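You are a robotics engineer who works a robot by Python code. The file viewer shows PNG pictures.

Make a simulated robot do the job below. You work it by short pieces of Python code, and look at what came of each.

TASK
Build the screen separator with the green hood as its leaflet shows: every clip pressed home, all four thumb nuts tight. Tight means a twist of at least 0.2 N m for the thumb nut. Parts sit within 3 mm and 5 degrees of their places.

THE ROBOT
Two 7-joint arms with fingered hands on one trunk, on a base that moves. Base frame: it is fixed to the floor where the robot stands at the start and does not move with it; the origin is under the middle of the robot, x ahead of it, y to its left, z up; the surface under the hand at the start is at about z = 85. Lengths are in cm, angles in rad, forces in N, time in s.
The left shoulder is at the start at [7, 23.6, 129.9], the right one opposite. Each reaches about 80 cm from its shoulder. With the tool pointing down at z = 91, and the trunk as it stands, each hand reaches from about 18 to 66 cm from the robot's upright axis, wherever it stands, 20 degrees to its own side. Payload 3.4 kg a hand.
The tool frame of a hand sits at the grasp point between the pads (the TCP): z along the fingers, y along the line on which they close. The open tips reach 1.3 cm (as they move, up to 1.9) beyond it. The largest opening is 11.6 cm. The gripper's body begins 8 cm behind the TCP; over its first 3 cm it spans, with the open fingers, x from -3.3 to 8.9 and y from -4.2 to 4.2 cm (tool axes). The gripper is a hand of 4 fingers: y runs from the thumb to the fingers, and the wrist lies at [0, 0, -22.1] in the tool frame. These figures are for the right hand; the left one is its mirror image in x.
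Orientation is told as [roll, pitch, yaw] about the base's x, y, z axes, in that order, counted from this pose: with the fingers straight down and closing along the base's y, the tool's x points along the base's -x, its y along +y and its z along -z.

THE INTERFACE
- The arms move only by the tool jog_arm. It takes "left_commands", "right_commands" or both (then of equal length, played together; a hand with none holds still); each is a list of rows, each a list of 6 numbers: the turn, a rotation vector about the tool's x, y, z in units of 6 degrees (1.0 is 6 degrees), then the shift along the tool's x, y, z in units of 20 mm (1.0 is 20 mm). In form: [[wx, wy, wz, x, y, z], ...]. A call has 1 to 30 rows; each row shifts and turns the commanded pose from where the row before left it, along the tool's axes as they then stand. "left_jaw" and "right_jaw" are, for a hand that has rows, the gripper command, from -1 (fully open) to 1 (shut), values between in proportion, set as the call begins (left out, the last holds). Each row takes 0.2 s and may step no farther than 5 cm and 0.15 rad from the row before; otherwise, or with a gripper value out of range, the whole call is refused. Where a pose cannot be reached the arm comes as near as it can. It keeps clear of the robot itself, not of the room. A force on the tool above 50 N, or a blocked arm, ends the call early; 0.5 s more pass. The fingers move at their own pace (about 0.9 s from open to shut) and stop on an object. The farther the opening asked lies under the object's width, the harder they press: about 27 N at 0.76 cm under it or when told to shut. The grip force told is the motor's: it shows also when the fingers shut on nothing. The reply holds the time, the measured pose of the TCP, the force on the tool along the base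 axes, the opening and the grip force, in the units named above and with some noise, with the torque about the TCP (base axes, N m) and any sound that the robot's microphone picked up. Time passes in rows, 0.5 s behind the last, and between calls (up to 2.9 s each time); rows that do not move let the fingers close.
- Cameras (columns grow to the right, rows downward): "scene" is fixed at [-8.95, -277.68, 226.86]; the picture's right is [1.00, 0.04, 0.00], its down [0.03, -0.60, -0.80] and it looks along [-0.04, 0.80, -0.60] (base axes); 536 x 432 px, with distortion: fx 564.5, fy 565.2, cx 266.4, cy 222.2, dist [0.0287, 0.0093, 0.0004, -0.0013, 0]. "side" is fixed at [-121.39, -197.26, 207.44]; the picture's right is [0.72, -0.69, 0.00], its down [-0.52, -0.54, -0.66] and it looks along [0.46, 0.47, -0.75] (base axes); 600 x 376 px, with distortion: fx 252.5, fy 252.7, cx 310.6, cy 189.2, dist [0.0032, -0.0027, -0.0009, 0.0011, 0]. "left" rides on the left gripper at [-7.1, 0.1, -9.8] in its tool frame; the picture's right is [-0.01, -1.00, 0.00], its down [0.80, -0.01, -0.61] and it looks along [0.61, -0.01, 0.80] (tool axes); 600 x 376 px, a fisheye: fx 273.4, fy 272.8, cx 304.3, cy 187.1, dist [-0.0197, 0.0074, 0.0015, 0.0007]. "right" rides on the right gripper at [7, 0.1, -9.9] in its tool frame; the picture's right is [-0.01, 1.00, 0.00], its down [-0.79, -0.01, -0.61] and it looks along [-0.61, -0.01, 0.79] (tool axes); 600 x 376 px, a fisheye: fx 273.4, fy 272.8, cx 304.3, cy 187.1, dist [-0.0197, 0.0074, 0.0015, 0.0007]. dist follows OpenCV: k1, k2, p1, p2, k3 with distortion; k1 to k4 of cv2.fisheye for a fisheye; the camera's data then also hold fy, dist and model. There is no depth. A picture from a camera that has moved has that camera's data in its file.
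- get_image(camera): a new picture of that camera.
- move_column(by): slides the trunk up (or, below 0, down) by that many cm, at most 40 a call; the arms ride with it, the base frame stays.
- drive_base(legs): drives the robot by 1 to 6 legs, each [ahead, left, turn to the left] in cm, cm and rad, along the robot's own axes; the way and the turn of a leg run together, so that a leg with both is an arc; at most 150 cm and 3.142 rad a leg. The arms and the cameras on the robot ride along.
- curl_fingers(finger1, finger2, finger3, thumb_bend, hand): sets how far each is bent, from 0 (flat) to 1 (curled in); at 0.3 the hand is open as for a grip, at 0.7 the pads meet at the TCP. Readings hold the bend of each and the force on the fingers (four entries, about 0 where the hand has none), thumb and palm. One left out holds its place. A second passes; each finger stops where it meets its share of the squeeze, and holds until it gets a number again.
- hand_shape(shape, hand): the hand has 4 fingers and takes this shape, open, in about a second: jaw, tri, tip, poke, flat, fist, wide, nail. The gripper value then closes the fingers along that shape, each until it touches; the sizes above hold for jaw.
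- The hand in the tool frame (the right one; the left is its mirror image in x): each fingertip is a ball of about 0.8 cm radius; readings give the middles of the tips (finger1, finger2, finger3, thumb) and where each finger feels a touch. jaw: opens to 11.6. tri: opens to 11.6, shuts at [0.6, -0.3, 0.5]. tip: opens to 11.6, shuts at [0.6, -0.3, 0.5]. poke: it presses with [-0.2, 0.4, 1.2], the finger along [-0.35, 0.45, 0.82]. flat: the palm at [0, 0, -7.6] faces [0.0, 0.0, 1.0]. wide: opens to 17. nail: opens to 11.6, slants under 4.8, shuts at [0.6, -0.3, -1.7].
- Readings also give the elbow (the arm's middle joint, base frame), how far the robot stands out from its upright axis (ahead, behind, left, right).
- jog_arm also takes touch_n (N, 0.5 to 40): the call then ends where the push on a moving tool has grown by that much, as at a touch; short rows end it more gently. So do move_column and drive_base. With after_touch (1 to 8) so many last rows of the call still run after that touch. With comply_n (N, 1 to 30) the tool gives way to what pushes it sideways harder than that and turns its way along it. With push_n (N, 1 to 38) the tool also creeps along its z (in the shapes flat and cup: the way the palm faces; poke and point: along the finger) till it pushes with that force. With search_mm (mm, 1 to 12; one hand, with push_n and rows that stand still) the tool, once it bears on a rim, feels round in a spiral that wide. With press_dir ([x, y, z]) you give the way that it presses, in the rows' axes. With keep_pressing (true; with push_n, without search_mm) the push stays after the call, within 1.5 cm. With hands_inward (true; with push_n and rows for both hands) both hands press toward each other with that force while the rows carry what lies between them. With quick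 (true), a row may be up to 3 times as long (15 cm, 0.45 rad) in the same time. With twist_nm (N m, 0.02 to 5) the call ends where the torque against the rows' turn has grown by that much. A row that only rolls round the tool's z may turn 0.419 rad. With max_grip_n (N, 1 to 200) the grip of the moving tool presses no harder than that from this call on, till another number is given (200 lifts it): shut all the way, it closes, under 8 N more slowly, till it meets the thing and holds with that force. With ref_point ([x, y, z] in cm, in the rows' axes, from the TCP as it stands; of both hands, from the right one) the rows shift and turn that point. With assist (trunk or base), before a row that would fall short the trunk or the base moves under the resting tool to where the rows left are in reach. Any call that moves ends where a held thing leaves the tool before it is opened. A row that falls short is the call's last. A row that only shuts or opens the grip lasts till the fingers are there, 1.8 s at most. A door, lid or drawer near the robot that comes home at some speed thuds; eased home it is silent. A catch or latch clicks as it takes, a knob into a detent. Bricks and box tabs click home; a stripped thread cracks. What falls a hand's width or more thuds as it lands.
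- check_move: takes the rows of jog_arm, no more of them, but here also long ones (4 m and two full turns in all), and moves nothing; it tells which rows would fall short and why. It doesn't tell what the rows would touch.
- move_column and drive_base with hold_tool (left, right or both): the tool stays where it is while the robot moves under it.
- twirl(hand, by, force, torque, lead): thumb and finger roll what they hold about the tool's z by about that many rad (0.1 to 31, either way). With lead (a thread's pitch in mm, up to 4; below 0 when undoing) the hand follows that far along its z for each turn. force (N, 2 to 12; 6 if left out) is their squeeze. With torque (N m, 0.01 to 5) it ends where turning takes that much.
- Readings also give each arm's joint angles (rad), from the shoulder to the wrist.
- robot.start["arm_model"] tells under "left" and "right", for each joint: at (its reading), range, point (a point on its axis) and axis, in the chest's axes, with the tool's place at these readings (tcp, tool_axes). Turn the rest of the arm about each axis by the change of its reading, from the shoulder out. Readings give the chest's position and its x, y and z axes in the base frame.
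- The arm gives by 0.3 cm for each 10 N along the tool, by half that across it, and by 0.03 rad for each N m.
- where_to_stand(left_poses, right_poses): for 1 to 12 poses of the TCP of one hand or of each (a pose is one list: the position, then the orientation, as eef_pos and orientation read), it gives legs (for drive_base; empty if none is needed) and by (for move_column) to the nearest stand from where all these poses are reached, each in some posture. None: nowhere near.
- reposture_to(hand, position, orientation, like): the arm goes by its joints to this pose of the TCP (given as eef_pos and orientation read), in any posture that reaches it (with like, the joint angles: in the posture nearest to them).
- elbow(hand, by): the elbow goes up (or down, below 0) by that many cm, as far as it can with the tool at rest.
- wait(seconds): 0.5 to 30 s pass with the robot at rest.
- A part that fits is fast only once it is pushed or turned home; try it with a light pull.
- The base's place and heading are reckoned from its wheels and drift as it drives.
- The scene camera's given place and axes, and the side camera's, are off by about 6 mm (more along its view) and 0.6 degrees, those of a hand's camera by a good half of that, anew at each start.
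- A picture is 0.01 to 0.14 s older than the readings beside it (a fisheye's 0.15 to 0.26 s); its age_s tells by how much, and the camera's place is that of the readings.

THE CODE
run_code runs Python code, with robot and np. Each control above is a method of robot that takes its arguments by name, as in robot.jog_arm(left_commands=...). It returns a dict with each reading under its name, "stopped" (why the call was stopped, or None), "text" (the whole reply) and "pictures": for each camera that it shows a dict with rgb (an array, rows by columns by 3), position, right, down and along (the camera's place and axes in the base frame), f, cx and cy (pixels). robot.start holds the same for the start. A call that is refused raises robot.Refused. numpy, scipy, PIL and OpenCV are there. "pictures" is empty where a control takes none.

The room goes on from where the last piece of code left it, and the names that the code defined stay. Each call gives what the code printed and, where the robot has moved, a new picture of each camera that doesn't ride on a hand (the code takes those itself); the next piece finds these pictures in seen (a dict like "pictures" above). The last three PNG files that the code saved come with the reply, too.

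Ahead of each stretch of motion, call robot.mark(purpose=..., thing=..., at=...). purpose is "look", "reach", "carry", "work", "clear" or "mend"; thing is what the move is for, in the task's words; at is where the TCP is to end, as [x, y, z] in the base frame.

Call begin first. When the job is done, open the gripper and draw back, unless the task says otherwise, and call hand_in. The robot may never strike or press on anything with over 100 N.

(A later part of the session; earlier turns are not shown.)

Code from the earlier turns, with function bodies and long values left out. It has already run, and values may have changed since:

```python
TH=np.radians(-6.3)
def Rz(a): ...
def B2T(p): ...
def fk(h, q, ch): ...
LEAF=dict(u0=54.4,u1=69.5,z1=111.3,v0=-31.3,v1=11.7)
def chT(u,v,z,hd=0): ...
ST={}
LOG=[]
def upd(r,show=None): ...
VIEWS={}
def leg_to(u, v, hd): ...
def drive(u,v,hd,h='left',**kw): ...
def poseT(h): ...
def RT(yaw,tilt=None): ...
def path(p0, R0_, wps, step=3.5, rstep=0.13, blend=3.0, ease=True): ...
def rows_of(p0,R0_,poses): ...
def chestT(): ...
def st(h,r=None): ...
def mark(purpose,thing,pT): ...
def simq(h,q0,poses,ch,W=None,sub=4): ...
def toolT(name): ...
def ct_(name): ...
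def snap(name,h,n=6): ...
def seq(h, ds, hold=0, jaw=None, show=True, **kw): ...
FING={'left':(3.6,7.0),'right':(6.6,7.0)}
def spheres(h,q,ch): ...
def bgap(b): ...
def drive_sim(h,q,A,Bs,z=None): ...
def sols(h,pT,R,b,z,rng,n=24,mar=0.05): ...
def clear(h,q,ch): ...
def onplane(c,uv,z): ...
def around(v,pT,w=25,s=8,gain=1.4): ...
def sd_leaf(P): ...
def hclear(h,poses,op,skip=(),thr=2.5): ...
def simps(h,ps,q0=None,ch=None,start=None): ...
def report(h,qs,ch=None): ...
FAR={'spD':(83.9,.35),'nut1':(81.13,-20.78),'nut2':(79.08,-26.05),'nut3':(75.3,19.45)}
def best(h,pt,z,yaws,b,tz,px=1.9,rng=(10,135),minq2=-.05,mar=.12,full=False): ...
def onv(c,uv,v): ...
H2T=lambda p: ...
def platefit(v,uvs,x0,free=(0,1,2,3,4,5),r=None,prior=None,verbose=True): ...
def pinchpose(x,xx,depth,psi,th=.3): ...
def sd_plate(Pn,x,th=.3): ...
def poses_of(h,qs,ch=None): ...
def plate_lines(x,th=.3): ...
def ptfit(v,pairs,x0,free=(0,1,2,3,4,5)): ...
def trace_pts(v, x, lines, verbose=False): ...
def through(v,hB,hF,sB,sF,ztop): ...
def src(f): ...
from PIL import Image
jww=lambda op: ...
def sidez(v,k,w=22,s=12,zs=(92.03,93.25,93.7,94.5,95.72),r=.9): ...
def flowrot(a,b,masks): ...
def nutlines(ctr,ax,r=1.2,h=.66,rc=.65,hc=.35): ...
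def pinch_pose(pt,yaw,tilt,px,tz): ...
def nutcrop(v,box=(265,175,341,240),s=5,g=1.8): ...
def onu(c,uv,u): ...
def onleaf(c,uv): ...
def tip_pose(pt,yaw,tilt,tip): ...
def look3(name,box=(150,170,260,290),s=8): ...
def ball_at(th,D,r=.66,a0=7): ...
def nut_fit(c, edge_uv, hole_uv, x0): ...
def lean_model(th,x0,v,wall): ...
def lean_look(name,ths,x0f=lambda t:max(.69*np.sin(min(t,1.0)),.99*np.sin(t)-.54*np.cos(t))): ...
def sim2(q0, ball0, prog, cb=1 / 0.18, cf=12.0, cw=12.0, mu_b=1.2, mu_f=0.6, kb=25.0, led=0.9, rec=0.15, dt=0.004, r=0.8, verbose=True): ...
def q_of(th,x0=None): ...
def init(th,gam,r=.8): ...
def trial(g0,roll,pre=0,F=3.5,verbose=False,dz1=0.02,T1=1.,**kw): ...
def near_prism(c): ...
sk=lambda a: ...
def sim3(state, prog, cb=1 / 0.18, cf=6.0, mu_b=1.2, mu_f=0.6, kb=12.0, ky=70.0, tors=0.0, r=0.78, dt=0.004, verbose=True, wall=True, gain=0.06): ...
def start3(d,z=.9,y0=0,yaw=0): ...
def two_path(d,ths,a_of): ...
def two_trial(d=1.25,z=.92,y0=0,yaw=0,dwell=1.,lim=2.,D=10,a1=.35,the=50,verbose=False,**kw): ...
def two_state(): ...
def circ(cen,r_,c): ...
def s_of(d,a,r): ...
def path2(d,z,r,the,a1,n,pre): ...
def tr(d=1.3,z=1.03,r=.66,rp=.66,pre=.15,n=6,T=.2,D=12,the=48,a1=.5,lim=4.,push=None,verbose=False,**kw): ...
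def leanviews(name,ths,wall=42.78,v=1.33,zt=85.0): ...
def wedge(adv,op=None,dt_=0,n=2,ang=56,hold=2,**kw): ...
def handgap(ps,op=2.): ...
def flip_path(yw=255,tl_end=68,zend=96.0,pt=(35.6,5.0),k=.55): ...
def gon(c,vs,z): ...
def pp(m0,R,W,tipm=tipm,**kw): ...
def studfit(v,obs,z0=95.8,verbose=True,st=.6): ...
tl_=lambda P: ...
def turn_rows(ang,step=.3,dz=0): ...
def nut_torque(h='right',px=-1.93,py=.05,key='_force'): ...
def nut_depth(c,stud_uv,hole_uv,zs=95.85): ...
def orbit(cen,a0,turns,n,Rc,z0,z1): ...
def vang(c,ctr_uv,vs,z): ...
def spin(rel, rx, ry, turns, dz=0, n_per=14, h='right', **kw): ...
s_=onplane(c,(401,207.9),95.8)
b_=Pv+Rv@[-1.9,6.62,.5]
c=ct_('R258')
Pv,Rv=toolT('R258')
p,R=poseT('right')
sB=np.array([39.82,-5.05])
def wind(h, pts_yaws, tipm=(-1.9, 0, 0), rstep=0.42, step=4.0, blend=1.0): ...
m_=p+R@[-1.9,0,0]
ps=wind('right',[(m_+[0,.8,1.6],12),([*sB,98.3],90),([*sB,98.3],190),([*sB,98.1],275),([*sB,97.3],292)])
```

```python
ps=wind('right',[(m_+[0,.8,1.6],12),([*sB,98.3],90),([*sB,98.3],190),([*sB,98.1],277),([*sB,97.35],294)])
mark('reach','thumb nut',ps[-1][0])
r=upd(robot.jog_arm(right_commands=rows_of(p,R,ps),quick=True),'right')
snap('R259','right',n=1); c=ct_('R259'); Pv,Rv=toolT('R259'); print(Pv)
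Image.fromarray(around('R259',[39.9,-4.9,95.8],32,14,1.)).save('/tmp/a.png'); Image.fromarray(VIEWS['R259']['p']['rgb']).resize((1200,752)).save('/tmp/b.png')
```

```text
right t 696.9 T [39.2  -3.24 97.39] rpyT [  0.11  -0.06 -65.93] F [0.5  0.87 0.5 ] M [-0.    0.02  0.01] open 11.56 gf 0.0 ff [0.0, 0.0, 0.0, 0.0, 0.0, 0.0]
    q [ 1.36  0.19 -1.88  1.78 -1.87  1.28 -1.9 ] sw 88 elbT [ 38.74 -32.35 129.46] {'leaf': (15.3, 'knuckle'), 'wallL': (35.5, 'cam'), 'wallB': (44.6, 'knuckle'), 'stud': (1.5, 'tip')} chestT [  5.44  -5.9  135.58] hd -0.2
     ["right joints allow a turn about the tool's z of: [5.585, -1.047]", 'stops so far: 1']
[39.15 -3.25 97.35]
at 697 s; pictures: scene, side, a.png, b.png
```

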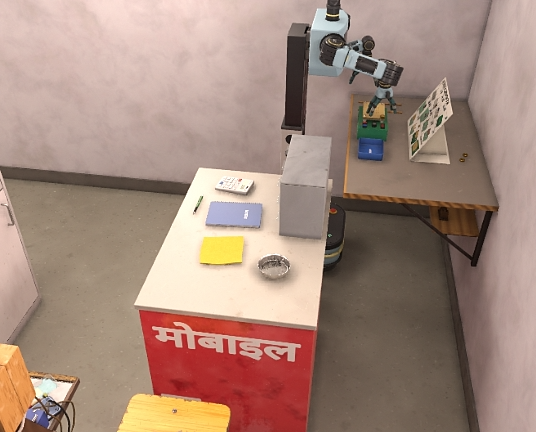

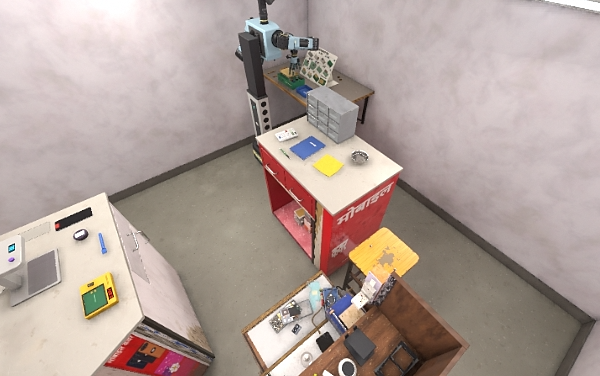

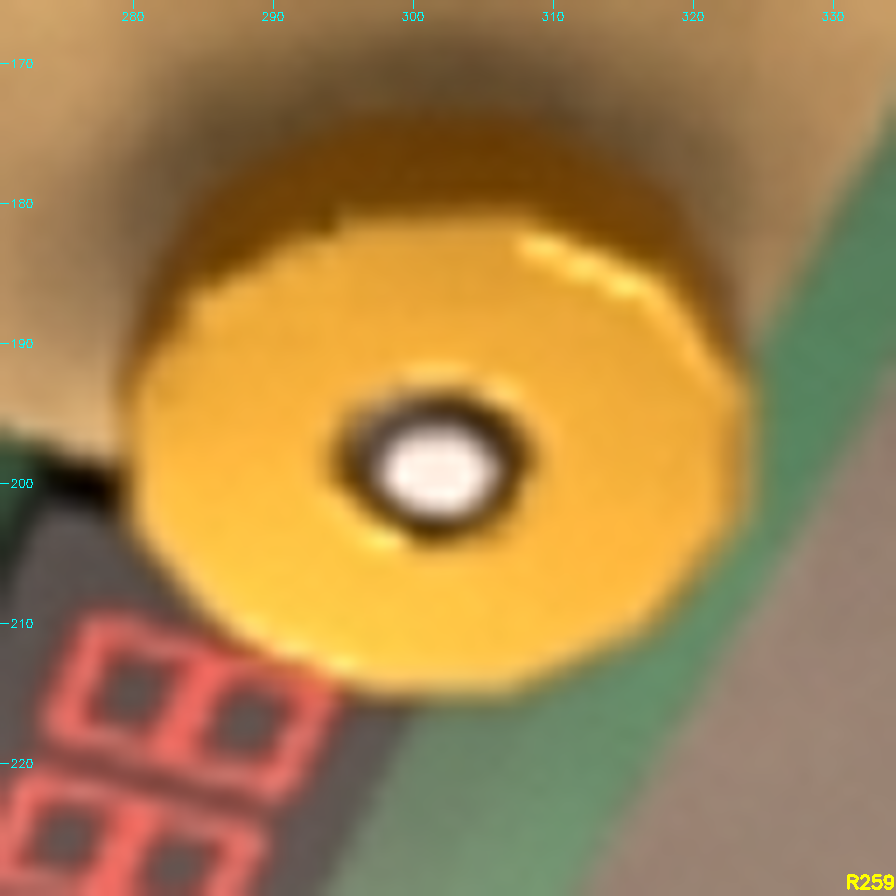

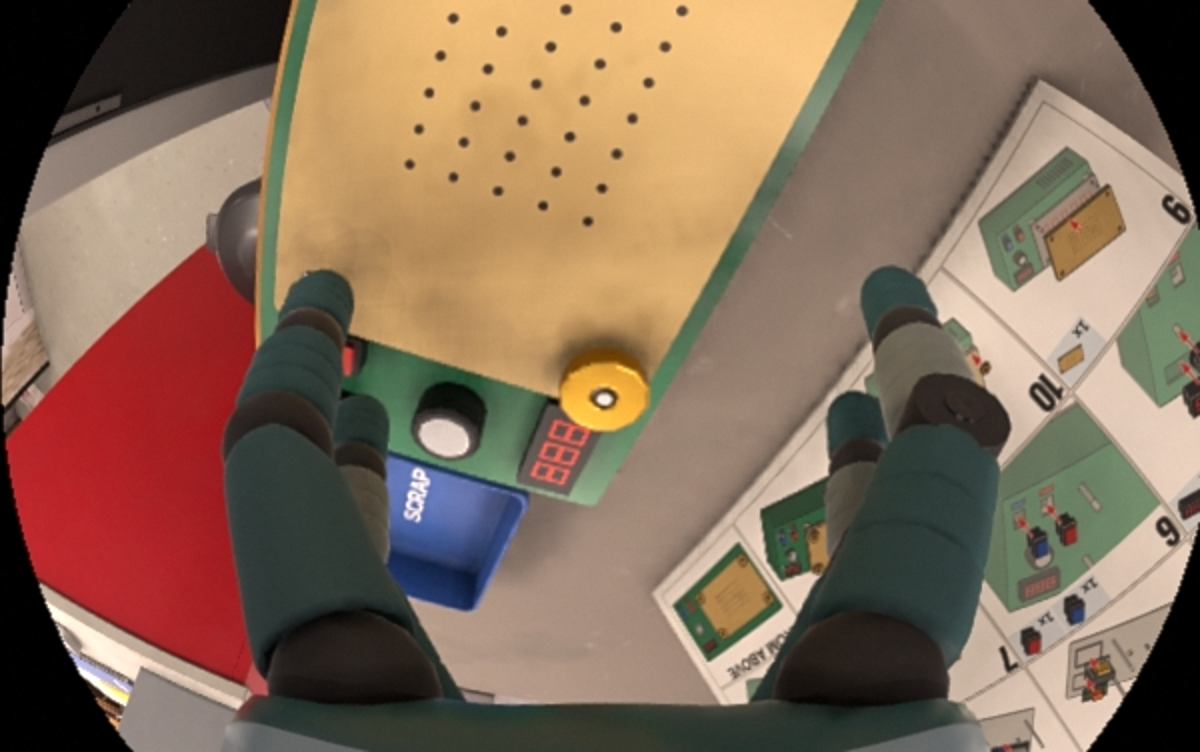

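```python
nt=tl_(onplane(c,(301.9,199.2),95.85)); print(nt)
p,R=poseT('right'); sh=R@np.array([nt[0]+1.9,nt[1]-0.,0]); sh[2]=97.13-(p[2]+Pv[2])/2; print(sh)
r=seq('right',[sh],show=False)
r=upd(robot.hand_shape(shape='flat',hand='right'),'right'); two_state()
r=upd(robot.jog_arm(right_commands=[[0]*6]*3,push_n=2),'right'); two_state(); print(ST['right_fingertips'],LOG[-1]['right_touch'],'twist %.3f'%nut_torque())
```

```text
[-1.88 -0.07  1.5 ]
[-0.07 -0.01 -0.24]
right t 698.4 T [39.02 -3.33 97.06] rpyT [  0.    -0.06 -66.04] F [1.39 0.17 1.2 ] M [-0.04 -0.02  0.06] open 0.0 gf 0.1 ff [0.1, 2.2, 1.6, 0.1, 0.0, 0.1]
    q [ 1.35  0.2  -1.89  1.78 -1.87  1.28 -1.9 ] sw 88 elbT [ 38.87 -32.23 129.04] {'leaf': (15.2, 'knuckle'), 'wallL': (35.5, 'cam'), 'wallB': (44.6, 'knuckle'), 'stud': (1.3, 'tip')} chestT [  5.46  -5.88 135.58] hd -0.2
     ['right_touch: [-, [-1.93, 1.08, 1.35], [-1.79, -1.21, 1.37], -]', 'stops so far: 1']
balls [[41.47, -4.4, 95.66], [38.09, -5.76, 95.71]] d 1.82 near [3.13 1.96] touch [(1, [-0.67, -0.26, 0.05]), (2, [0.56, 0.3, -0.02])]
right t 699.6 T [39.   -3.35 97.05] rpyT [  0.    -0.17 -66.04] F [-1.07 -0.33  0.7 ] M [-0.01  0.04  0.03] open 0.0 gf 0.0 ff [0.0, 6.7, 8.5, 0.0, 0.0, 0.0]
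    q [ 1.35  0.19 -1.89  1.78 -1.87  1.28 -1.9 ] sw 88 elbT [ 38.87 -32.23 129.04] {'leaf': (15.3, 'knuckle'), 'wallL': (35.5, 'cam'), 'wallB': (44.7, 'knuckle'), 'stud': (1.2, 'tip')} chestT [  5.41  -5.89 135.58] hd -0.2
     ['left_mean force: [0.01, -0.16, 0.17]', 'right_mean force: [-0.11, 0.19, 1.58]', 'right_touch: [-, [-1.86, 1.21, 1.39], [-1.76, -1.19, 1.35], -]', "right joints allow a turn about the tool's z of: [5.411, -1.047]", 'stops so far: 1']
balls [[41.35, -4.39, 95.68], [38.27, -5.7, 95.63]] d 1.68 near [3.22 2.16] touch [(1, [-0.49, -0.17, -0.01]), (2, [0.36, 0.26, 0.08])]
[[1.87, 3.22, 1.53], [-1.9, 1.73, 1.38], [-1.85, -1.62, 1.43], [1.87, 2.16, 0.23]] [None, [-1.86, 1.21, 1.39], [-1.76, -1.19, 1.35], None] twist 0.051
at 700 s; pictures: scene, side
```

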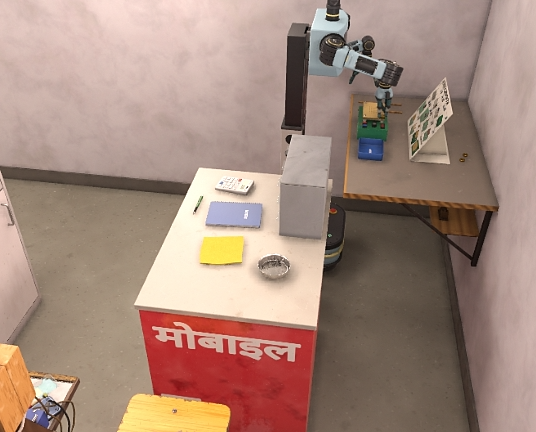

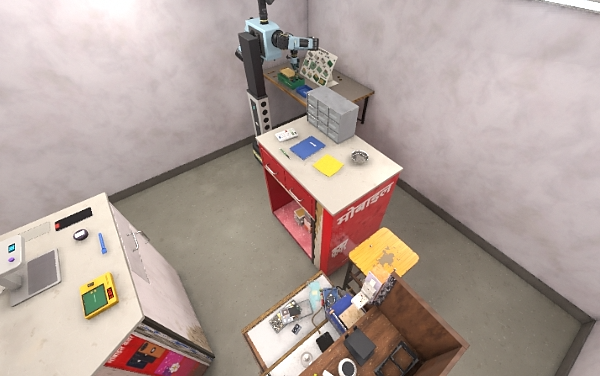

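```python
mark('work','thumb nut',poseT('right')[0])
r=upd(robot.jog_arm(right_commands=turn_rows(4.2,.146),ref_point=[-1.9,0.0,1.4],push_n=2,twist_nm=.15),'right'); two_state(); print(ST['right_fingertips'],LOG[-1].get('right_touch'),'twist %.3f'%nut_torque(px=-1.9,py=0))
```

```text
right t 703.6 T [41.45 -3.95 96.94] rpyT [   0.11   -0.34 -149.75] F [1.07 0.33 1.9 ] M [-0.06  0.02  0.11] open 0.0 gf 0.0 ff [0.1, 22.6, 22.7, 0.0, 0.0, 0.0]
    q [ 1.24  0.24 -1.75  1.71 -1.93  1.38 -0.56] sw 96 elbT [ 37.57 -33.27 126.08] {'leaf': (13.3, 'tip'), 'wallL': (39.7, 'cam'), 'wallB': (38.4, 'cam'), 'stud': (1.4, 'tip')} chestT [  5.44  -5.87 135.58] hd -0.2
    STOPPED: stopped in row 12 (right hand): the torque grew by the amount asked; the commanded pose is now the measured one
     ['right_touch: [-, [-1.94, 1.21, 1.33], [-1.77, -1.09, 1.41], -]', "right joints allow a turn about the tool's z of: [4.189, -2.443]", 'stops so far: 1', 'stopped in row 12 (right hand): the torque grew by the amount asked; the commanded pose is now the measured one']
balls [[40.67, -6.41, 95.57], [39.02, -3.54, 95.59]] d 1.66 near [3.22 2.16] touch [(1, [-0.3, 0.43, 0.05]), (2, [0.35, -0.38, -0.05])]
[[1.87, 3.22, 1.53], [-1.9, 1.73, 1.38], [-1.88, -1.59, 1.36], [1.87, 2.16, 0.23]] [None, [-1.94, 1.21, 1.33], [-1.77, -1.09, 1.41], None] twist 0.105
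at 704 s; pictures: scene, side
```

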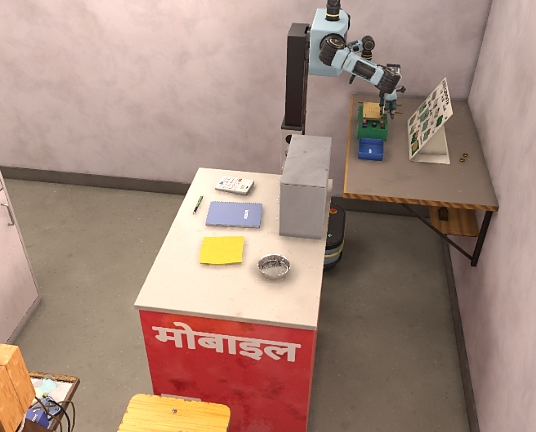

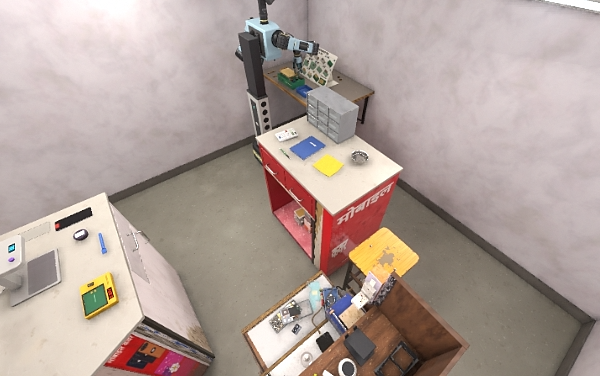

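```python
r=upd(robot.jog_arm(right_commands=turn_rows(1.3,.06),ref_point=[-1.9,0.03,1.4],push_n=2,twist_nm=.2),'right'); two_state(); print(ST['right_fingertips'],LOG[-1].get('right_touch'),'twist %.3f'%nut_torque(px=-1.9,py=0))
```

```text
right t 707.5 T [41.77 -5.04 97.08] rpyT [  0.52   0.11 177.7 ] F [ 0.61 -0.03 -0.5 ] M [-0.02 -0.02  0.18] open 0.0 gf 0.1 ff [0.0, 24.1, 24.3, 0.1, 0.0, 0.0]
    q [ 1.19  0.28 -1.7   1.74 -1.98  1.42 -0.02] sw 99 elbT [ 37.41 -34.44 125.18] {'leaf': (12.3, 'cam'), 'wallL': (41.7, 'knuckle'), 'wallB': (36.9, 'cam'), 'stud': (1.4, 'tip')} chestT [  5.55  -5.76 135.64] hd -0.2
    STOPPED: stopped in row 11 (right hand): the torque grew by the amount asked; the commanded pose is now the measured one
     ['right_touch: [-, [-2.08, 1.22, 1.34], [-1.76, -1.22, 1.34], -]', "right joints allow a turn about the tool's z of: [3.491, -2.967]", 'stops so far: 1', 'stopped in row 11 (right hand): the torque grew by the amount asked; the commanded pose is now the measured one']
balls [[39.8, -6.71, 95.71], [39.96, -3.39, 95.7]] d 1.66 near [3.22 2.16] touch [(1, [-0.16, 0.52, 0.04]), (2, [0.1, -0.37, 0.02])]
[[1.87, 3.22, 1.53], [-1.9, 1.73, 1.38], [-1.88, -1.59, 1.36], [1.87, 2.16, 0.23]] [None, [-2.08, 1.22, 1.34], [-1.76, -1.22, 1.34], None] twist 0.180
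at 707 s; pictures: scene, side
```

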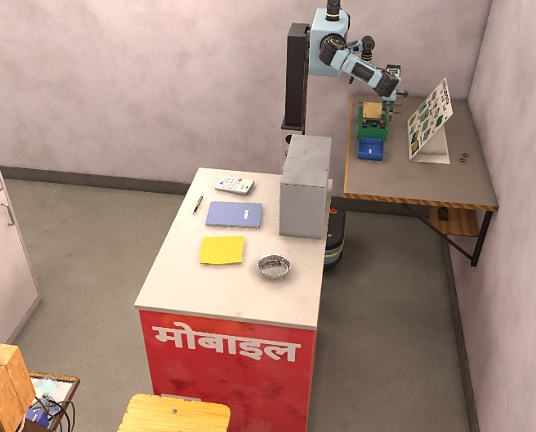

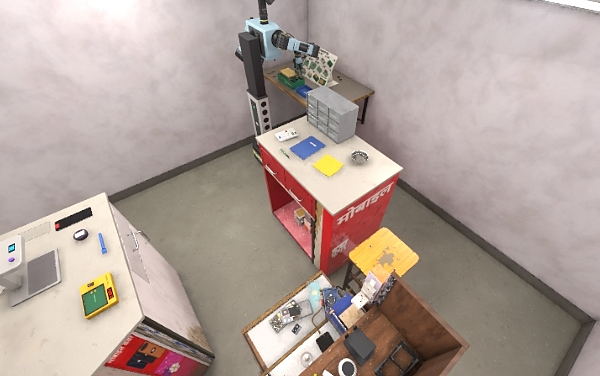

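```python
r=upd(robot.jog_arm(right_commands=turn_rows(.16,.06),ref_point=[-1.9,0.03,1.4],twist_nm=.2),'right'); two_state(); print(ST['right_fingertips'],LOG[-1].get('right_touch'),'twist %.3f'%nut_torque(px=-1.9,py=0))
```

```text
right t 708.6 T [41.78 -5.36 97.12] rpyT [  0.63  -0.06 168.82] F [2.2  0.97 0.9 ] M [-0.02  0.02  0.28] open 0.0 gf 0.0 ff [0.0, 25.4, 25.8, 0.1, 0.0, 0.1]
    q [ 1.17  0.29 -1.68  1.75 -1.99  1.43  0.13] sw 101 elbT [ 37.01 -34.56 124.7 ] {'leaf': (12.5, 'cam'), 'wallL': (41.8, 'knuckle'), 'wallB': (37.1, 'cam'), 'stud': (1.5, 'tip')} chestT [  5.57  -5.8  135.64] hd -0.2
     ['right_touch: [-, [-1.99, 1.27, 1.4], [-1.61, -1.25, 1.4], -]', "right joints allow a turn about the tool's z of: [3.316, -3.142]", 'stops so far: 1']
balls [[39.57, -6.7, 95.76], [40.24, -3.45, 95.74]] d 1.66 near [3.22 2.16] touch [(1, [0.0, 0.47, -0.02]), (2, [0.2, -0.39, -0.04])]
[[1.87, 3.22, 1.53], [-1.9, 1.73, 1.38], [-1.88, -1.59, 1.36], [1.87, 2.16, 0.23]] [None, [-1.99, 1.27, 1.4], [-1.61, -1.25, 1.4], None] twist 0.306
at 709 s; pictures: scene, side
```

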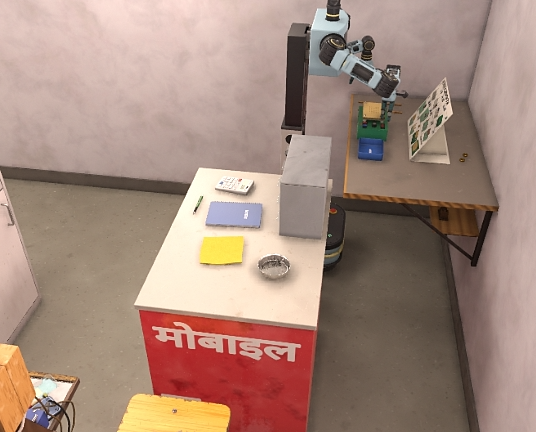

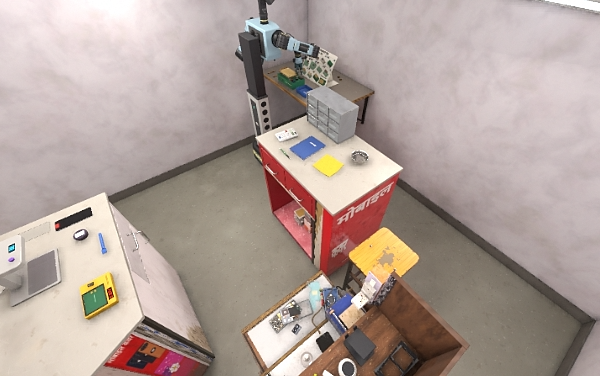

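```python
mark('clear','thumb nut',poseT('right')[0])
r=upd(robot.hand_shape(shape='jaw',hand='right'),'right')
snap('R260','right',n=1); c=ct_('R260'); Pv,Rv=toolT('R260'); print(Pv)
Image.fromarray(around('R260',[39.9,-5,95.6],36,13,1.)).save('/tmp/a.png'); Image.fromarray(VIEWS['R260']['p']['rgb']).resize((1200,752)).save('/tmp/b.png')
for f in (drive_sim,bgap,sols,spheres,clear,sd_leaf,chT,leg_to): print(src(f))
print(FAR)
```

```text
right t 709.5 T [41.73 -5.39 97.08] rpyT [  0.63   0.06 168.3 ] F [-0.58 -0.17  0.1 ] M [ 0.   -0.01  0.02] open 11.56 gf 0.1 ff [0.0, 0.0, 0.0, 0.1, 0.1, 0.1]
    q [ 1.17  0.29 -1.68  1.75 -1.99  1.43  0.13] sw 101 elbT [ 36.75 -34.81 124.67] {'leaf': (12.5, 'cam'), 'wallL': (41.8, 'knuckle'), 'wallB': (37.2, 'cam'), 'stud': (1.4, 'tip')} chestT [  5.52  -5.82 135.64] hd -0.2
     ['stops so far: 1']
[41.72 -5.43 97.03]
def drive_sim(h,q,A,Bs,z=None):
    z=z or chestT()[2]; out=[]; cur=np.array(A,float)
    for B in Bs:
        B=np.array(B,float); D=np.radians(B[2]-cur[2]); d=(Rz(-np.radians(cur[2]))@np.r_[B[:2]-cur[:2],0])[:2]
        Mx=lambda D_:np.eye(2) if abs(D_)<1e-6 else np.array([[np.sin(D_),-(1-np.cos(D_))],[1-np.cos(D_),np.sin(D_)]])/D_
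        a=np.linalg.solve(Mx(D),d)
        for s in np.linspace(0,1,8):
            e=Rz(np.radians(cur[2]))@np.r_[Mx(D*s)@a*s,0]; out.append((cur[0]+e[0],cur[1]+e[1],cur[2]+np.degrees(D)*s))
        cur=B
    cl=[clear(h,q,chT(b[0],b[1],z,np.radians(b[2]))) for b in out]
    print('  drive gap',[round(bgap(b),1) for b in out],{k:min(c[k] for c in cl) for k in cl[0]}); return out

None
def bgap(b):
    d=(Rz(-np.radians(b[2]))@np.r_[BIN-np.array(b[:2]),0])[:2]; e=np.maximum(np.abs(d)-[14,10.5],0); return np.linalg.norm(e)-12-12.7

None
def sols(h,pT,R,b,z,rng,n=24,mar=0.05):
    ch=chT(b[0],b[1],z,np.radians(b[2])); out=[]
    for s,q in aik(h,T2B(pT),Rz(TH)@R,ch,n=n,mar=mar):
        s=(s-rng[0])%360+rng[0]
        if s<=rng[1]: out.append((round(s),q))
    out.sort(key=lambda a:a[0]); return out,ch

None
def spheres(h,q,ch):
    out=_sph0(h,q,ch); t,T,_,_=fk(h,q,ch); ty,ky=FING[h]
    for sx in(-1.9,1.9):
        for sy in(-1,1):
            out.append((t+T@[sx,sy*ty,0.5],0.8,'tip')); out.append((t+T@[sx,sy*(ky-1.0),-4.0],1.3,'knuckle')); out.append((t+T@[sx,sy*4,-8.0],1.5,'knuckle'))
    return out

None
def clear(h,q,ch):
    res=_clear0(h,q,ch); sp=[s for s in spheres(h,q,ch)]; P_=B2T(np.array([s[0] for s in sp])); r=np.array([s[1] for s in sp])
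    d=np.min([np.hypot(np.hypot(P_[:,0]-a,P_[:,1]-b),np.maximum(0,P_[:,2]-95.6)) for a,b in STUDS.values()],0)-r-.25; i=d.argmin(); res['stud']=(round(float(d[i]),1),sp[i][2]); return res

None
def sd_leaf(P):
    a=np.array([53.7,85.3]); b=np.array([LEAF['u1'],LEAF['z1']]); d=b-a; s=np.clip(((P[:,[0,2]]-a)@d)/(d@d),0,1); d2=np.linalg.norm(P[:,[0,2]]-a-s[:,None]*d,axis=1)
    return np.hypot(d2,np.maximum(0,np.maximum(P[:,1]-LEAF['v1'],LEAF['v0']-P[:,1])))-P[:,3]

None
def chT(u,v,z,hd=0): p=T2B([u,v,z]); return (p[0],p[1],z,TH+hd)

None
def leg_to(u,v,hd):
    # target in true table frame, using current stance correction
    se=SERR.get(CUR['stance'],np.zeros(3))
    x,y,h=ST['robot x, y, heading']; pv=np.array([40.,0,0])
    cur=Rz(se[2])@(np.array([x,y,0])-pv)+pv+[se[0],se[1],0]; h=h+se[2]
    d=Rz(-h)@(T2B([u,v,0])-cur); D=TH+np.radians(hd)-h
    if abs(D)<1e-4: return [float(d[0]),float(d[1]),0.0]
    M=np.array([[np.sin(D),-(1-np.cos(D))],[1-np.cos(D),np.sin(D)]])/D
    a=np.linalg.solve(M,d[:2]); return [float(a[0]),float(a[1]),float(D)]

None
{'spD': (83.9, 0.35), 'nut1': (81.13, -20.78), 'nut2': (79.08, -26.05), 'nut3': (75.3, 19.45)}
at 709 s; pictures: scene, side, a.png, b.png
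```

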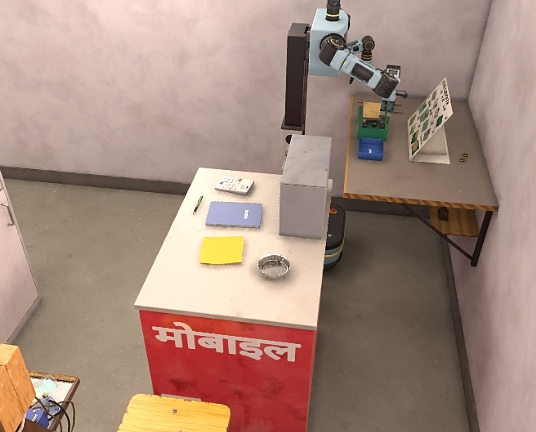

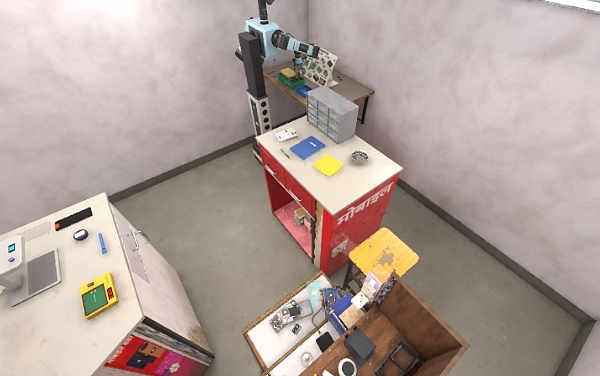

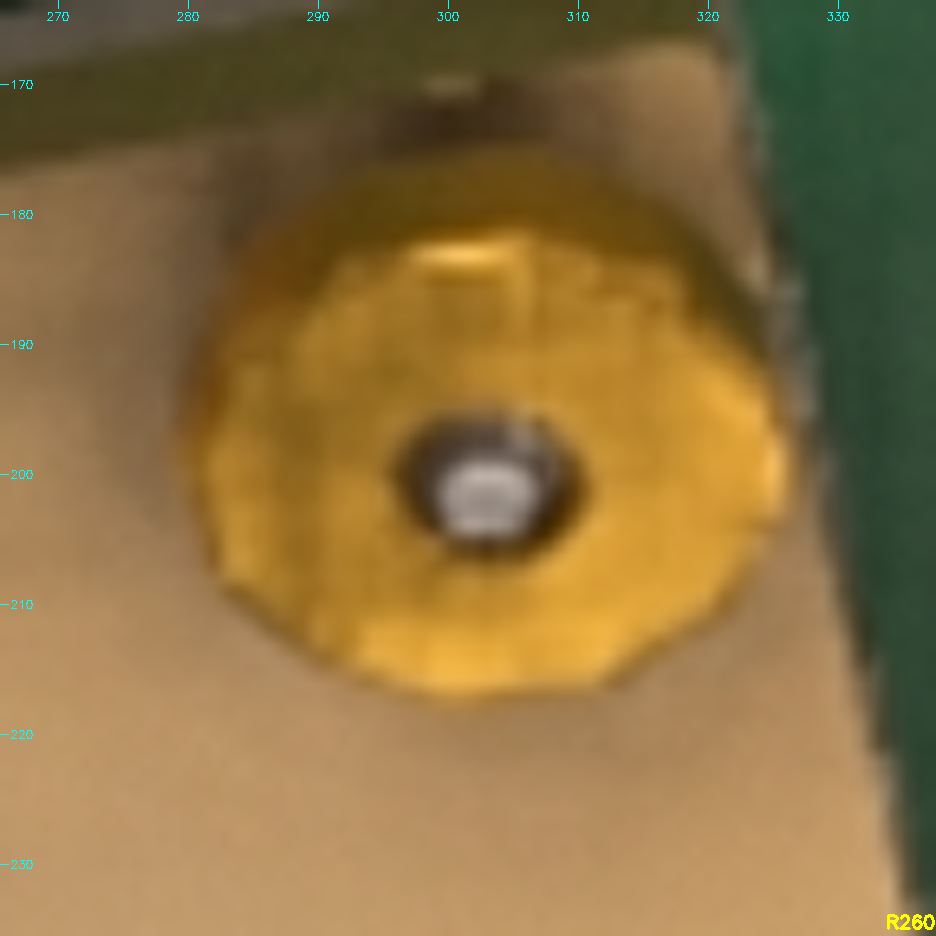

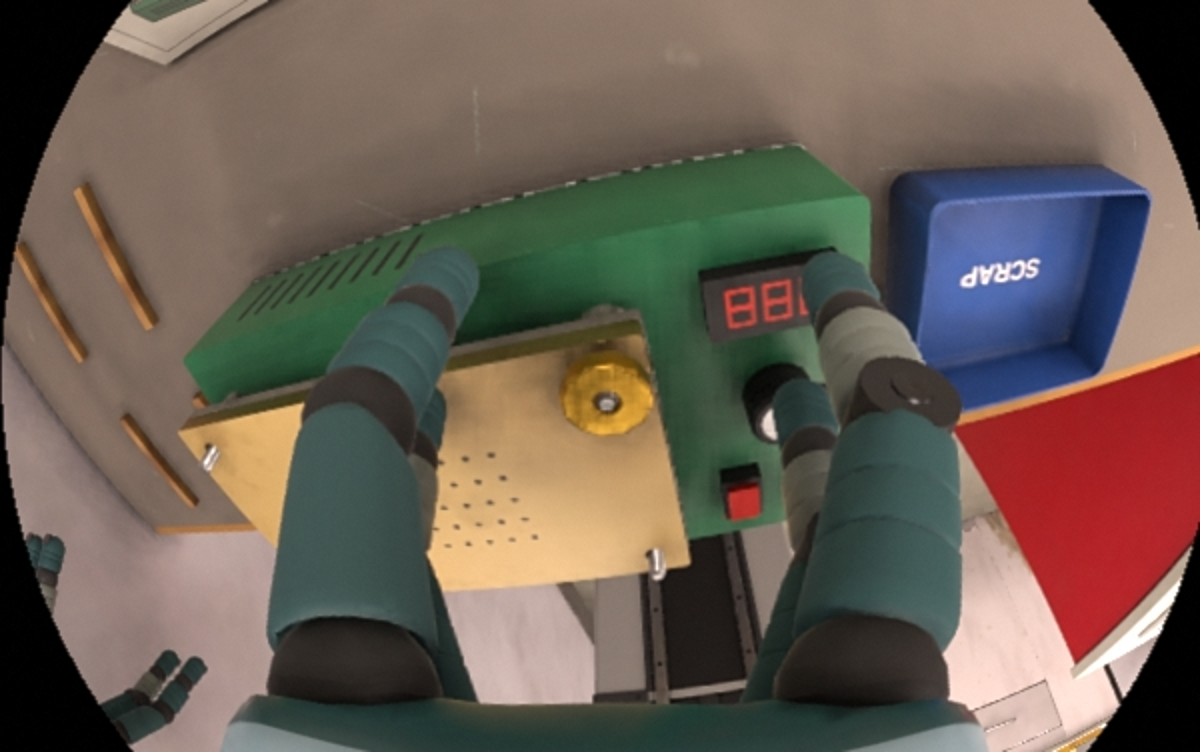

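```python
B2=(20.2,-2,35); N1=np.array([81.13,-20.65]); N2=np.array([79.08,-26.05]); N3=np.array([75.33,19.5])
print(LEAF,FING); FING['right']=(6.6,7.4)
def sweep_gap(pt,yaw,other):
    R=RT(yaw); d=R.T@np.r_[other-pt,0]; return round(float(min(np.hypot(d[0]-x,max(0,abs(d[1])-6.6)) for x in (0,3.8))-2.05),1)
for nm,pt,ot in (('nut1',N1,N2),('nut2',N2,N1)):
    for tz in (142.5,138):
        print(nm,tz,[(y,best('right',pt,87.2,[y],B2,tz,0,px=-1.9) if 0 else best('right',pt,87.2,[y],B2,tz,px=-1.9),sweep_gap(pt,y,ot)) for y in range(0,360,20)])
```

```text
{'u0': 53.8, 'u1': 69.60000000000001, 'z1': 111.5, 'v0': -30.3, 'v1': 11.8} {'left': (7.2, 7.6), 'right': (2.3, 5.9)}
nut1 142.5 [(0, 3.1, -0.3), (20, 3.1, -2.0), (40, 3.3, -0.8), (60, 2.1, -0.1), (80, 1.4, -0.2), (100, 0.8, -0.9), (120, 0.3, -1.9), (140, -1.9, -0.2), (160, -3.7, -2.0), (180, -4.3, -0.0), (200, -3.7, 1.7), (220, -1.9, 3.0), (240, 0.3, 3.7), (260, 0.8, 3.6), (280, 1.4, 2.9), (300, None, 1.6), (320, 3.4, -0.1), (340, 3.2, -2.0)]
nut1 138 [(0, 3.1, -0.3), (20, 3.1, -2.0), (40, 3.3, -0.8), (60, 2.2, -0.1), (80, 1.4, -0.2), (100, 0.8, -0.9), (120, 0.3, -1.9), (140, -1.9, -0.2), (160, -3.7, -2.0), (180, -4.3, -0.0), (200, -3.7, 1.7), (220, -1.9, 3.0), (240, 0.3, 3.7), (260, 0.8, 3.6), (280, 1.4, 2.9), (300, None, 1.6), (320, -1.5, -0.1), (340, 3.2, -2.0)]
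nut2 142.5 [(0, 1.5, -0.0), (20, 2.1, 1.7), (40, 2.3, 3.0), (60, 2.5, 3.7), (80, 2.9, 3.6), (100, 2.8, 2.9), (120, 2.3, 1.6), (140, 0.1, -0.1), (160, -1.6, -2.0), (180, -2.2, -0.3), (200, -1.6, -2.0), (220, 0.1, -0.8), (240, 2.3, -0.1), (260, 2.8, -0.2), (280, 2.6, -0.9), (300, -2.9, -1.9), (320, 1.8, -0.2), (340, 1.6, -2.0)]
nut2 138 [(0, 1.4, -0.0), (20, 1.4, 1.7), (40, 1.6, 3.0), (60, 1.8, 3.7), (80, 2.2, 3.6), (100, 2.7, 2.9), (120, 2.3, 1.6), (140, 0.1, -0.1), (160, -1.6, -2.0), (180, -2.3, -0.3), (200, -1.6, -2.0), (220, 0.1, -0.8), (240, 2.3, -0.1), (260, 2.8, -0.2), (280, 2.5, -0.9), (300, -3.7, -1.9), (320, -1.3, -0.2), (340, 1.5, -2.0)]
at 709 s; pictures: none, as the robot has not moved
```

```python
TZ=142.5; chB=chT(B2[0],B2[1],TZ,np.radians(B2[2])); chN=chestT(); chN2=(chN[0],chN[1],TZ,chN[3])
o,_=sols('right',np.r_[N2,87.2]-RT(80)@[-1.9,0,0],RT(80),B2,TZ,(0,140),n=24,mar=.05)
for s_,q_ in o: print(s_,q_.round(2),{k:v for k,v in clear('right',q_,chB).items() if k in('leaf','wallB')})
def poseq(h,q,ch):
    t,T,_,_=fk(h,q,ch); return B2T(t),Rz(-TH)@T
def hold_sim(h,q,bases,z):
    q=np.array(q,float); ch0=chT(bases[0][0],bases[0][1],z,np.radians(bases[0][2])); t0,T0,_,_=fk(h,q,ch0); out=[]
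    for b in bases[1:]:
        ch=chT(b[0],b[1],z,np.radians(b[2])); t,T,_,_=fk(h,q,ch); q=simq(h,q,[(t,T),(t0,T0)],ch)[-1]; out.append((q,ch))
    return out
Bs=drive_sim('right',np.array(ST['right_joint angles']),(5.52,-5.82,-.2),[B2],TZ)
for q_,ch_ in hold_sim('left',ST['left_joint angles'],Bs,TZ): print(q_.round(2),{k:v for k,v in clear('left',q_,ch_).items() if k in('wallL','stud')})
```

```text
30 [ 1.17  1.11 -2.37  1.06  2.21 -0.5  -2.71] {'leaf': (2.9, 'fore'), 'wallB': (3.1, 'knuckle')}
30 [ 1.17  1.11 -2.37  1.06 -0.93  0.5   0.44] {'leaf': (2.9, 'fore'), 'wallB': (3.2, 'knuckle')}
45 [ 0.88  1.18 -1.89  1.06  1.89 -0.62 -2.6 ] {'leaf': (2.3, 'fore'), 'wallB': (3.2, 'knuckle')}
45 [ 0.88  1.18 -1.89  1.06 -1.25  0.62  0.54] {'leaf': (2.3, 'fore'), 'wallB': (3.2, 'knuckle')}
60 [ 0.51  1.19 -1.32  1.06  1.63 -0.74 -2.56] {'leaf': (1.6, 'fore'), 'wallB': (3.2, 'knuckle')}
60 [ 0.51  1.19 -1.32  1.06 -1.51  0.74  0.58] {'leaf': (1.6, 'fore'), 'wallB': (3.2, 'knuckle')}
75 [ 0.2   1.12 -0.82  1.06  1.41 -0.86 -2.57] {'leaf': (0.7, 'fore'), 'wallB': (3.2, 'knuckle')}
75 [ 0.2   1.12 -0.82  1.06 -1.74  0.86  0.57] {'leaf': (0.7, 'fore'), 'wallB': (3.2, 'knuckle')}
90 [ 0.03  1.01 -0.45  1.06  1.2  -0.99 -2.61] {'leaf': (-0.3, 'fore'), 'wallB': (3.2, 'knuckle')}
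90 [ 0.03  1.01 -0.45  1.06 -1.94  0.99  0.53] {'leaf': (-0.3, 'fore'), 'wallB': (3.2, 'knuckle')}
105 [-0.04  0.88 -0.17  1.06  1.   -1.1  -2.68] {'leaf': (-1.2, 'fore'), 'wallB': (3.3, 'knuckle')}
105 [-0.04  0.88 -0.17  1.06 -2.14  1.1   0.46] {'leaf': (-1.2, 'fore'), 'wallB': (3.3, 'knuckle')}
120 [-0.05  0.74  0.06  1.06  0.81 -1.2  -2.76] {'leaf': (-2.0, 'fore'), 'wallB': (3.3, 'knuckle')}
120 [-0.05  0.74  0.06  1.06 -2.33  1.2   0.38] {'leaf': (-2.0, 'fore'), 'wallB': (3.3, 'knuckle')}
135 [-0.02  0.6   0.27  1.06  0.61 -1.28 -2.86] {'leaf': (-2.7, 'fore'), 'wallB': (3.3, 'knuckle')}
135 [-0.02  0.6   0.27  1.06 -2.53  1.28  0.28] {'leaf': (-2.7, 'fore'), 'wallB': (3.3, 'knuckle')}
  drive gap [np.float64(4.3), np.float64(3.1), np.float64(2.3), np.float64(2.1), np.float64(2.7), np.float64(4.0), np.float64(5.8), np.float64(8.1)] {'leaf': (8.9, 'tip'), 'wallL': (16.0, 'knuckle'), 'wallB': (21.1, 'elbow'), 'stud': (7.6, 'tip')}
[-0.57  0.26  0.44  2.38  0.47 -1.89 -0.18] {'wallL': (6.4, 'hand'), 'stud': (20.6, 'tip')}
[-0.55  0.29  0.35  2.4   0.45 -1.9  -0.19] {'wallL': (6.4, 'hand'), 'stud': (20.6, 'tip')}
[-0.52  0.31  0.26  2.41  0.42 -1.9  -0.19] {'wallL': (6.4, 'hand'), 'stud': (20.6, 'tip')}
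[-0.5   0.33  0.17  2.41  0.4  -1.91 -0.2 ] {'wallL': (6.4, 'hand'), 'stud': (20.6, 'tip')}
[-0.47  0.34  0.07  2.42  0.37 -1.92 -0.21] {'wallL': (6.4, 'hand'), 'stud': (20.6, 'tip')}
[-0.44  0.36 -0.02  2.43  0.34 -1.93 -0.22] {'wallL': (6.4, 'hand'), 'stud': (20.6, 'tip')}
[-0.41  0.37 -0.12  2.43  0.31 -1.94 -0.23] {'wallL': (6.4, 'hand'), 'stud': (20.6, 'tip')}
at 709 s; pictures: none, as the robot has not moved
```

```python
q0=np.array(ST['right_joint angles']); pN=poseT('right')
def chain(preT,preyaw,yaw2=80,verbose=True):
    ps=path(*pN,[(pN[0]+[.5,-1,3.5],RT(165)),(np.array(preT,float),RT(preyaw))],step=4.5,rstep=.145,blend=3)
    qs=simps('right',ps,q0=q0,ch=chN,start=pN); qa=qs[-1]; pa=poseq('right',qa,chB)
    ps2=path(*pa,[(np.r_[N2+[-.3,-1.5],117.],RT(yaw2)),(np.r_[N2,90]-RT(yaw2)@[-1.9,0,0],RT(yaw2)),(np.r_[N2,87.3]-RT(yaw2)@[-1.9,0,0],RT(yaw2))],step=4.5,rstep=.145,blend=3)
    q2=simps('right',ps2,q0=qa,ch=chB,start=pa)
    if verbose: print(preT,len(ps),'after drive',pa[0].round(1),len(ps2)); report('right',qs,chN); report('right',q2,chB)
    return ps,qs,pa,ps2,q2
for preT,py in (((47.5,-33.8,113),70),((45.5,-43.8,113),60),((40,-56,113),47),((50,-30,115),80)): _=chain(preT,py)
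```

```text
(47.5, -33.8, 113) 14 after drive [ 70.4  -0.8 119.9] 14
right [1.31, 1.2, -1.3, 2.03, -1.64, 1.64, 1.16] sw 96 {'wallL': (41.0, 'knuckle'), 'leaf': (12.2, 'tip')} margin 0.37 j6 minq2 0.33 minq4 1.79
right [0.79, 1.19, -1.76, 1.07, -1.32, 0.64, 0.56] sw 49 {'wallL': (41.3, 'knuckle'), 'leaf': (1.2, 'knuckle')} margin 0.39 j6 minq2 1.19 minq4 1.07
(45.5, -43.8, 113) 15 after drive [ 74.5 -10.2 119.9] 12
right [1.31, 1.47, -1.31, 2.0, -1.6, 1.58, 1.04] sw 91 {'wallL': (41.0, 'knuckle'), 'leaf': (12.8, 'tip')} margin 0.35 j4 minq2 0.33 minq4 1.80
right [0.81, 1.19, -1.78, 1.07, -1.31, 0.64, 0.56] sw 48 {'wallL': (50.8, 'hand'), 'leaf': (1.3, 'knuckle')} margin 0.45 j6 minq2 1.19 minq4 1.07
(40, -56, 113) 17 after drive [ 77.1 -23.3 119.9] 9
right [1.3, 1.78, -1.36, 1.9, -1.53, 1.5, 0.87] sw 86 {'wallL': (41.0, 'knuckle'), 'leaf': (13.3, 'cam')} margin 0.24 j4 minq2 0.33 minq4 1.80
right [0.83, 1.19, -1.8, 1.07, -1.3, 0.63, 0.56] sw 47 {'wallL': (54.5, 'upper'), 'leaf': (1.3, 'knuckle')} margin 0.54 j6 minq2 1.19 minq4 1.07
(50, -30, 115) 13 after drive [ 70.3   3.7 121.9] 15
right [1.37, 1.03, -1.29, 1.93, -1.63, 1.71, 1.06] sw 98 {'wallL': (41.0, 'knuckle'), 'leaf': (11.6, 'tip')} margin 0.30 j6 minq2 0.33 minq4 1.79
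right [0.8, 1.19, -1.76, 1.07, -1.32, 0.64, 0.56] sw 49 {'wallL': (35.9, 'knuckle'), 'leaf': (1.2, 'knuckle')} margin 0.32 j6 minq2 1.10 minq4 1.07
at 709 s; pictures: none, as the robot has not moved
```

```python
ps,qs,pa,ps2,q2=chain((45.5,-40,113),62,verbose=False)
rows=rows_of(*pN,ps); t1=robot.check_move(right_commands=rows)['text']; assert 'every row is in reach' in t1, t1
mark('reach','thumb nut',[*N2,88])
r=upd(robot.jog_arm(right_commands=rows),'right')
r=upd(robot.move_column(by=float(TZ-chestT()[2])),'right')
r=drive(*B2,h='right',hold_tool='left'); st('left')
snap('R261','right'); Image.fromarray(VIEWS['R261']['p']['rgb']).resize((1200,752)).save('/tmp/b.png')
snap('L262','left'); Image.fromarray(VIEWS['L262']['p']['rgb']).resize((1200,752)).save('/tmp/c.png')
```

```text
right t 713.7 T [ 45.48 -40.06 112.85] rpyT [-0.11 -0.11 62.24] F [-0.28  0.67 -0.4 ] M [-0.    0.02  0.  ] open 11.52 gf 0.0 ff [0.1, 0.1, 0.0, 0.0, 0.0, 0.1]
    q [ 1.25  1.4  -1.25  2.06 -1.62  1.6   1.13] sw 93 elbT [ 19.25 -56.28 134.33] {'leaf': (18.5, 'tip'), 'wallL': (66.6, 'upper'), 'wallB': (37.0, 'knuckle'), 'stud': (33.7, 'tip')} chestT [  5.34  -6.01 135.7 ] hd -0.2
     ["right joints allow a turn about the tool's z of: [1.745, -4.014]", 'stops so far: 1']
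right t 714.9 T [ 45.5  -40.14 119.76] rpyT [-0.11 -0.11 62.24] F [-1.41  0.03  0.3 ] M [ 0.   -0.01 -0.01] open 11.52 gf 0.2 ff [0.0, 0.1, 0.0, 0.0, 0.1, 0.1]
    q [ 1.31  1.4  -1.31  2.06 -1.61  1.59  1.13] sw 92 elbT [ 19.37 -56.01 141.05] {'leaf': (21.3, 'tip'), 'wallL': (66.6, 'upper'), 'wallB': (37.0, 'knuckle'), 'stud': (37.4, 'tip')} chestT [  5.36  -6.01 142.48] hd -0.2
     ['stops so far: 1']
leg [15.25 -0.8   0.61]
right t 720.6 T [ 72.62  -7.19 119.65] rpyT [ 0.   -0.23 97.08] F [-0.14 -0.52  0.1 ] M [-0.04 -0.02  0.  ] open 11.52 gf 0.0 ff [0.0, 0.0, 0.0, 0.1, 0.0, 0.1]
    q [ 1.31  1.4  -1.31  2.06 -1.61  1.59  1.13] sw 92 elbT [ 60.56 -35.17 141.03] {'leaf': (7.7, 'tip'), 'wallL': (45.9, 'hand'), 'wallB': (9.6, 'knuckle'), 'stud': (34.1, 'tip')} chestT [ 20.38  -2.09 142.42] hd 34.6
     ['stops so far: 1']
odo [19.25, -3.5, 0.484] stance 18
left t 720.6 T [ 29.6   32.01 104.18] rpyT [ -0.06  -0.23 -90.45] F [0.5  0.87 0.6 ] M [-0.03 -0.01 -0.02] open 12.94 gf 0.1 ff [0.0, 0.0, 0.1, 0.1, 0.0, 0.0]
    q [-0.4   0.38 -0.13  2.43  0.31 -1.94 -0.21] sw 159 elbT [  0.88  25.14 117.61] {'leaf': (29.4, 'tip'), 'wallL': (6.7, 'hand'), 'wallB': (52.5, 'tip'), 'stud': (20.2, 'tip')} chestT [ 20.38  -2.09 142.42] hd 34.6
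at 721 s; pictures: scene, side, b.png, c.png
```

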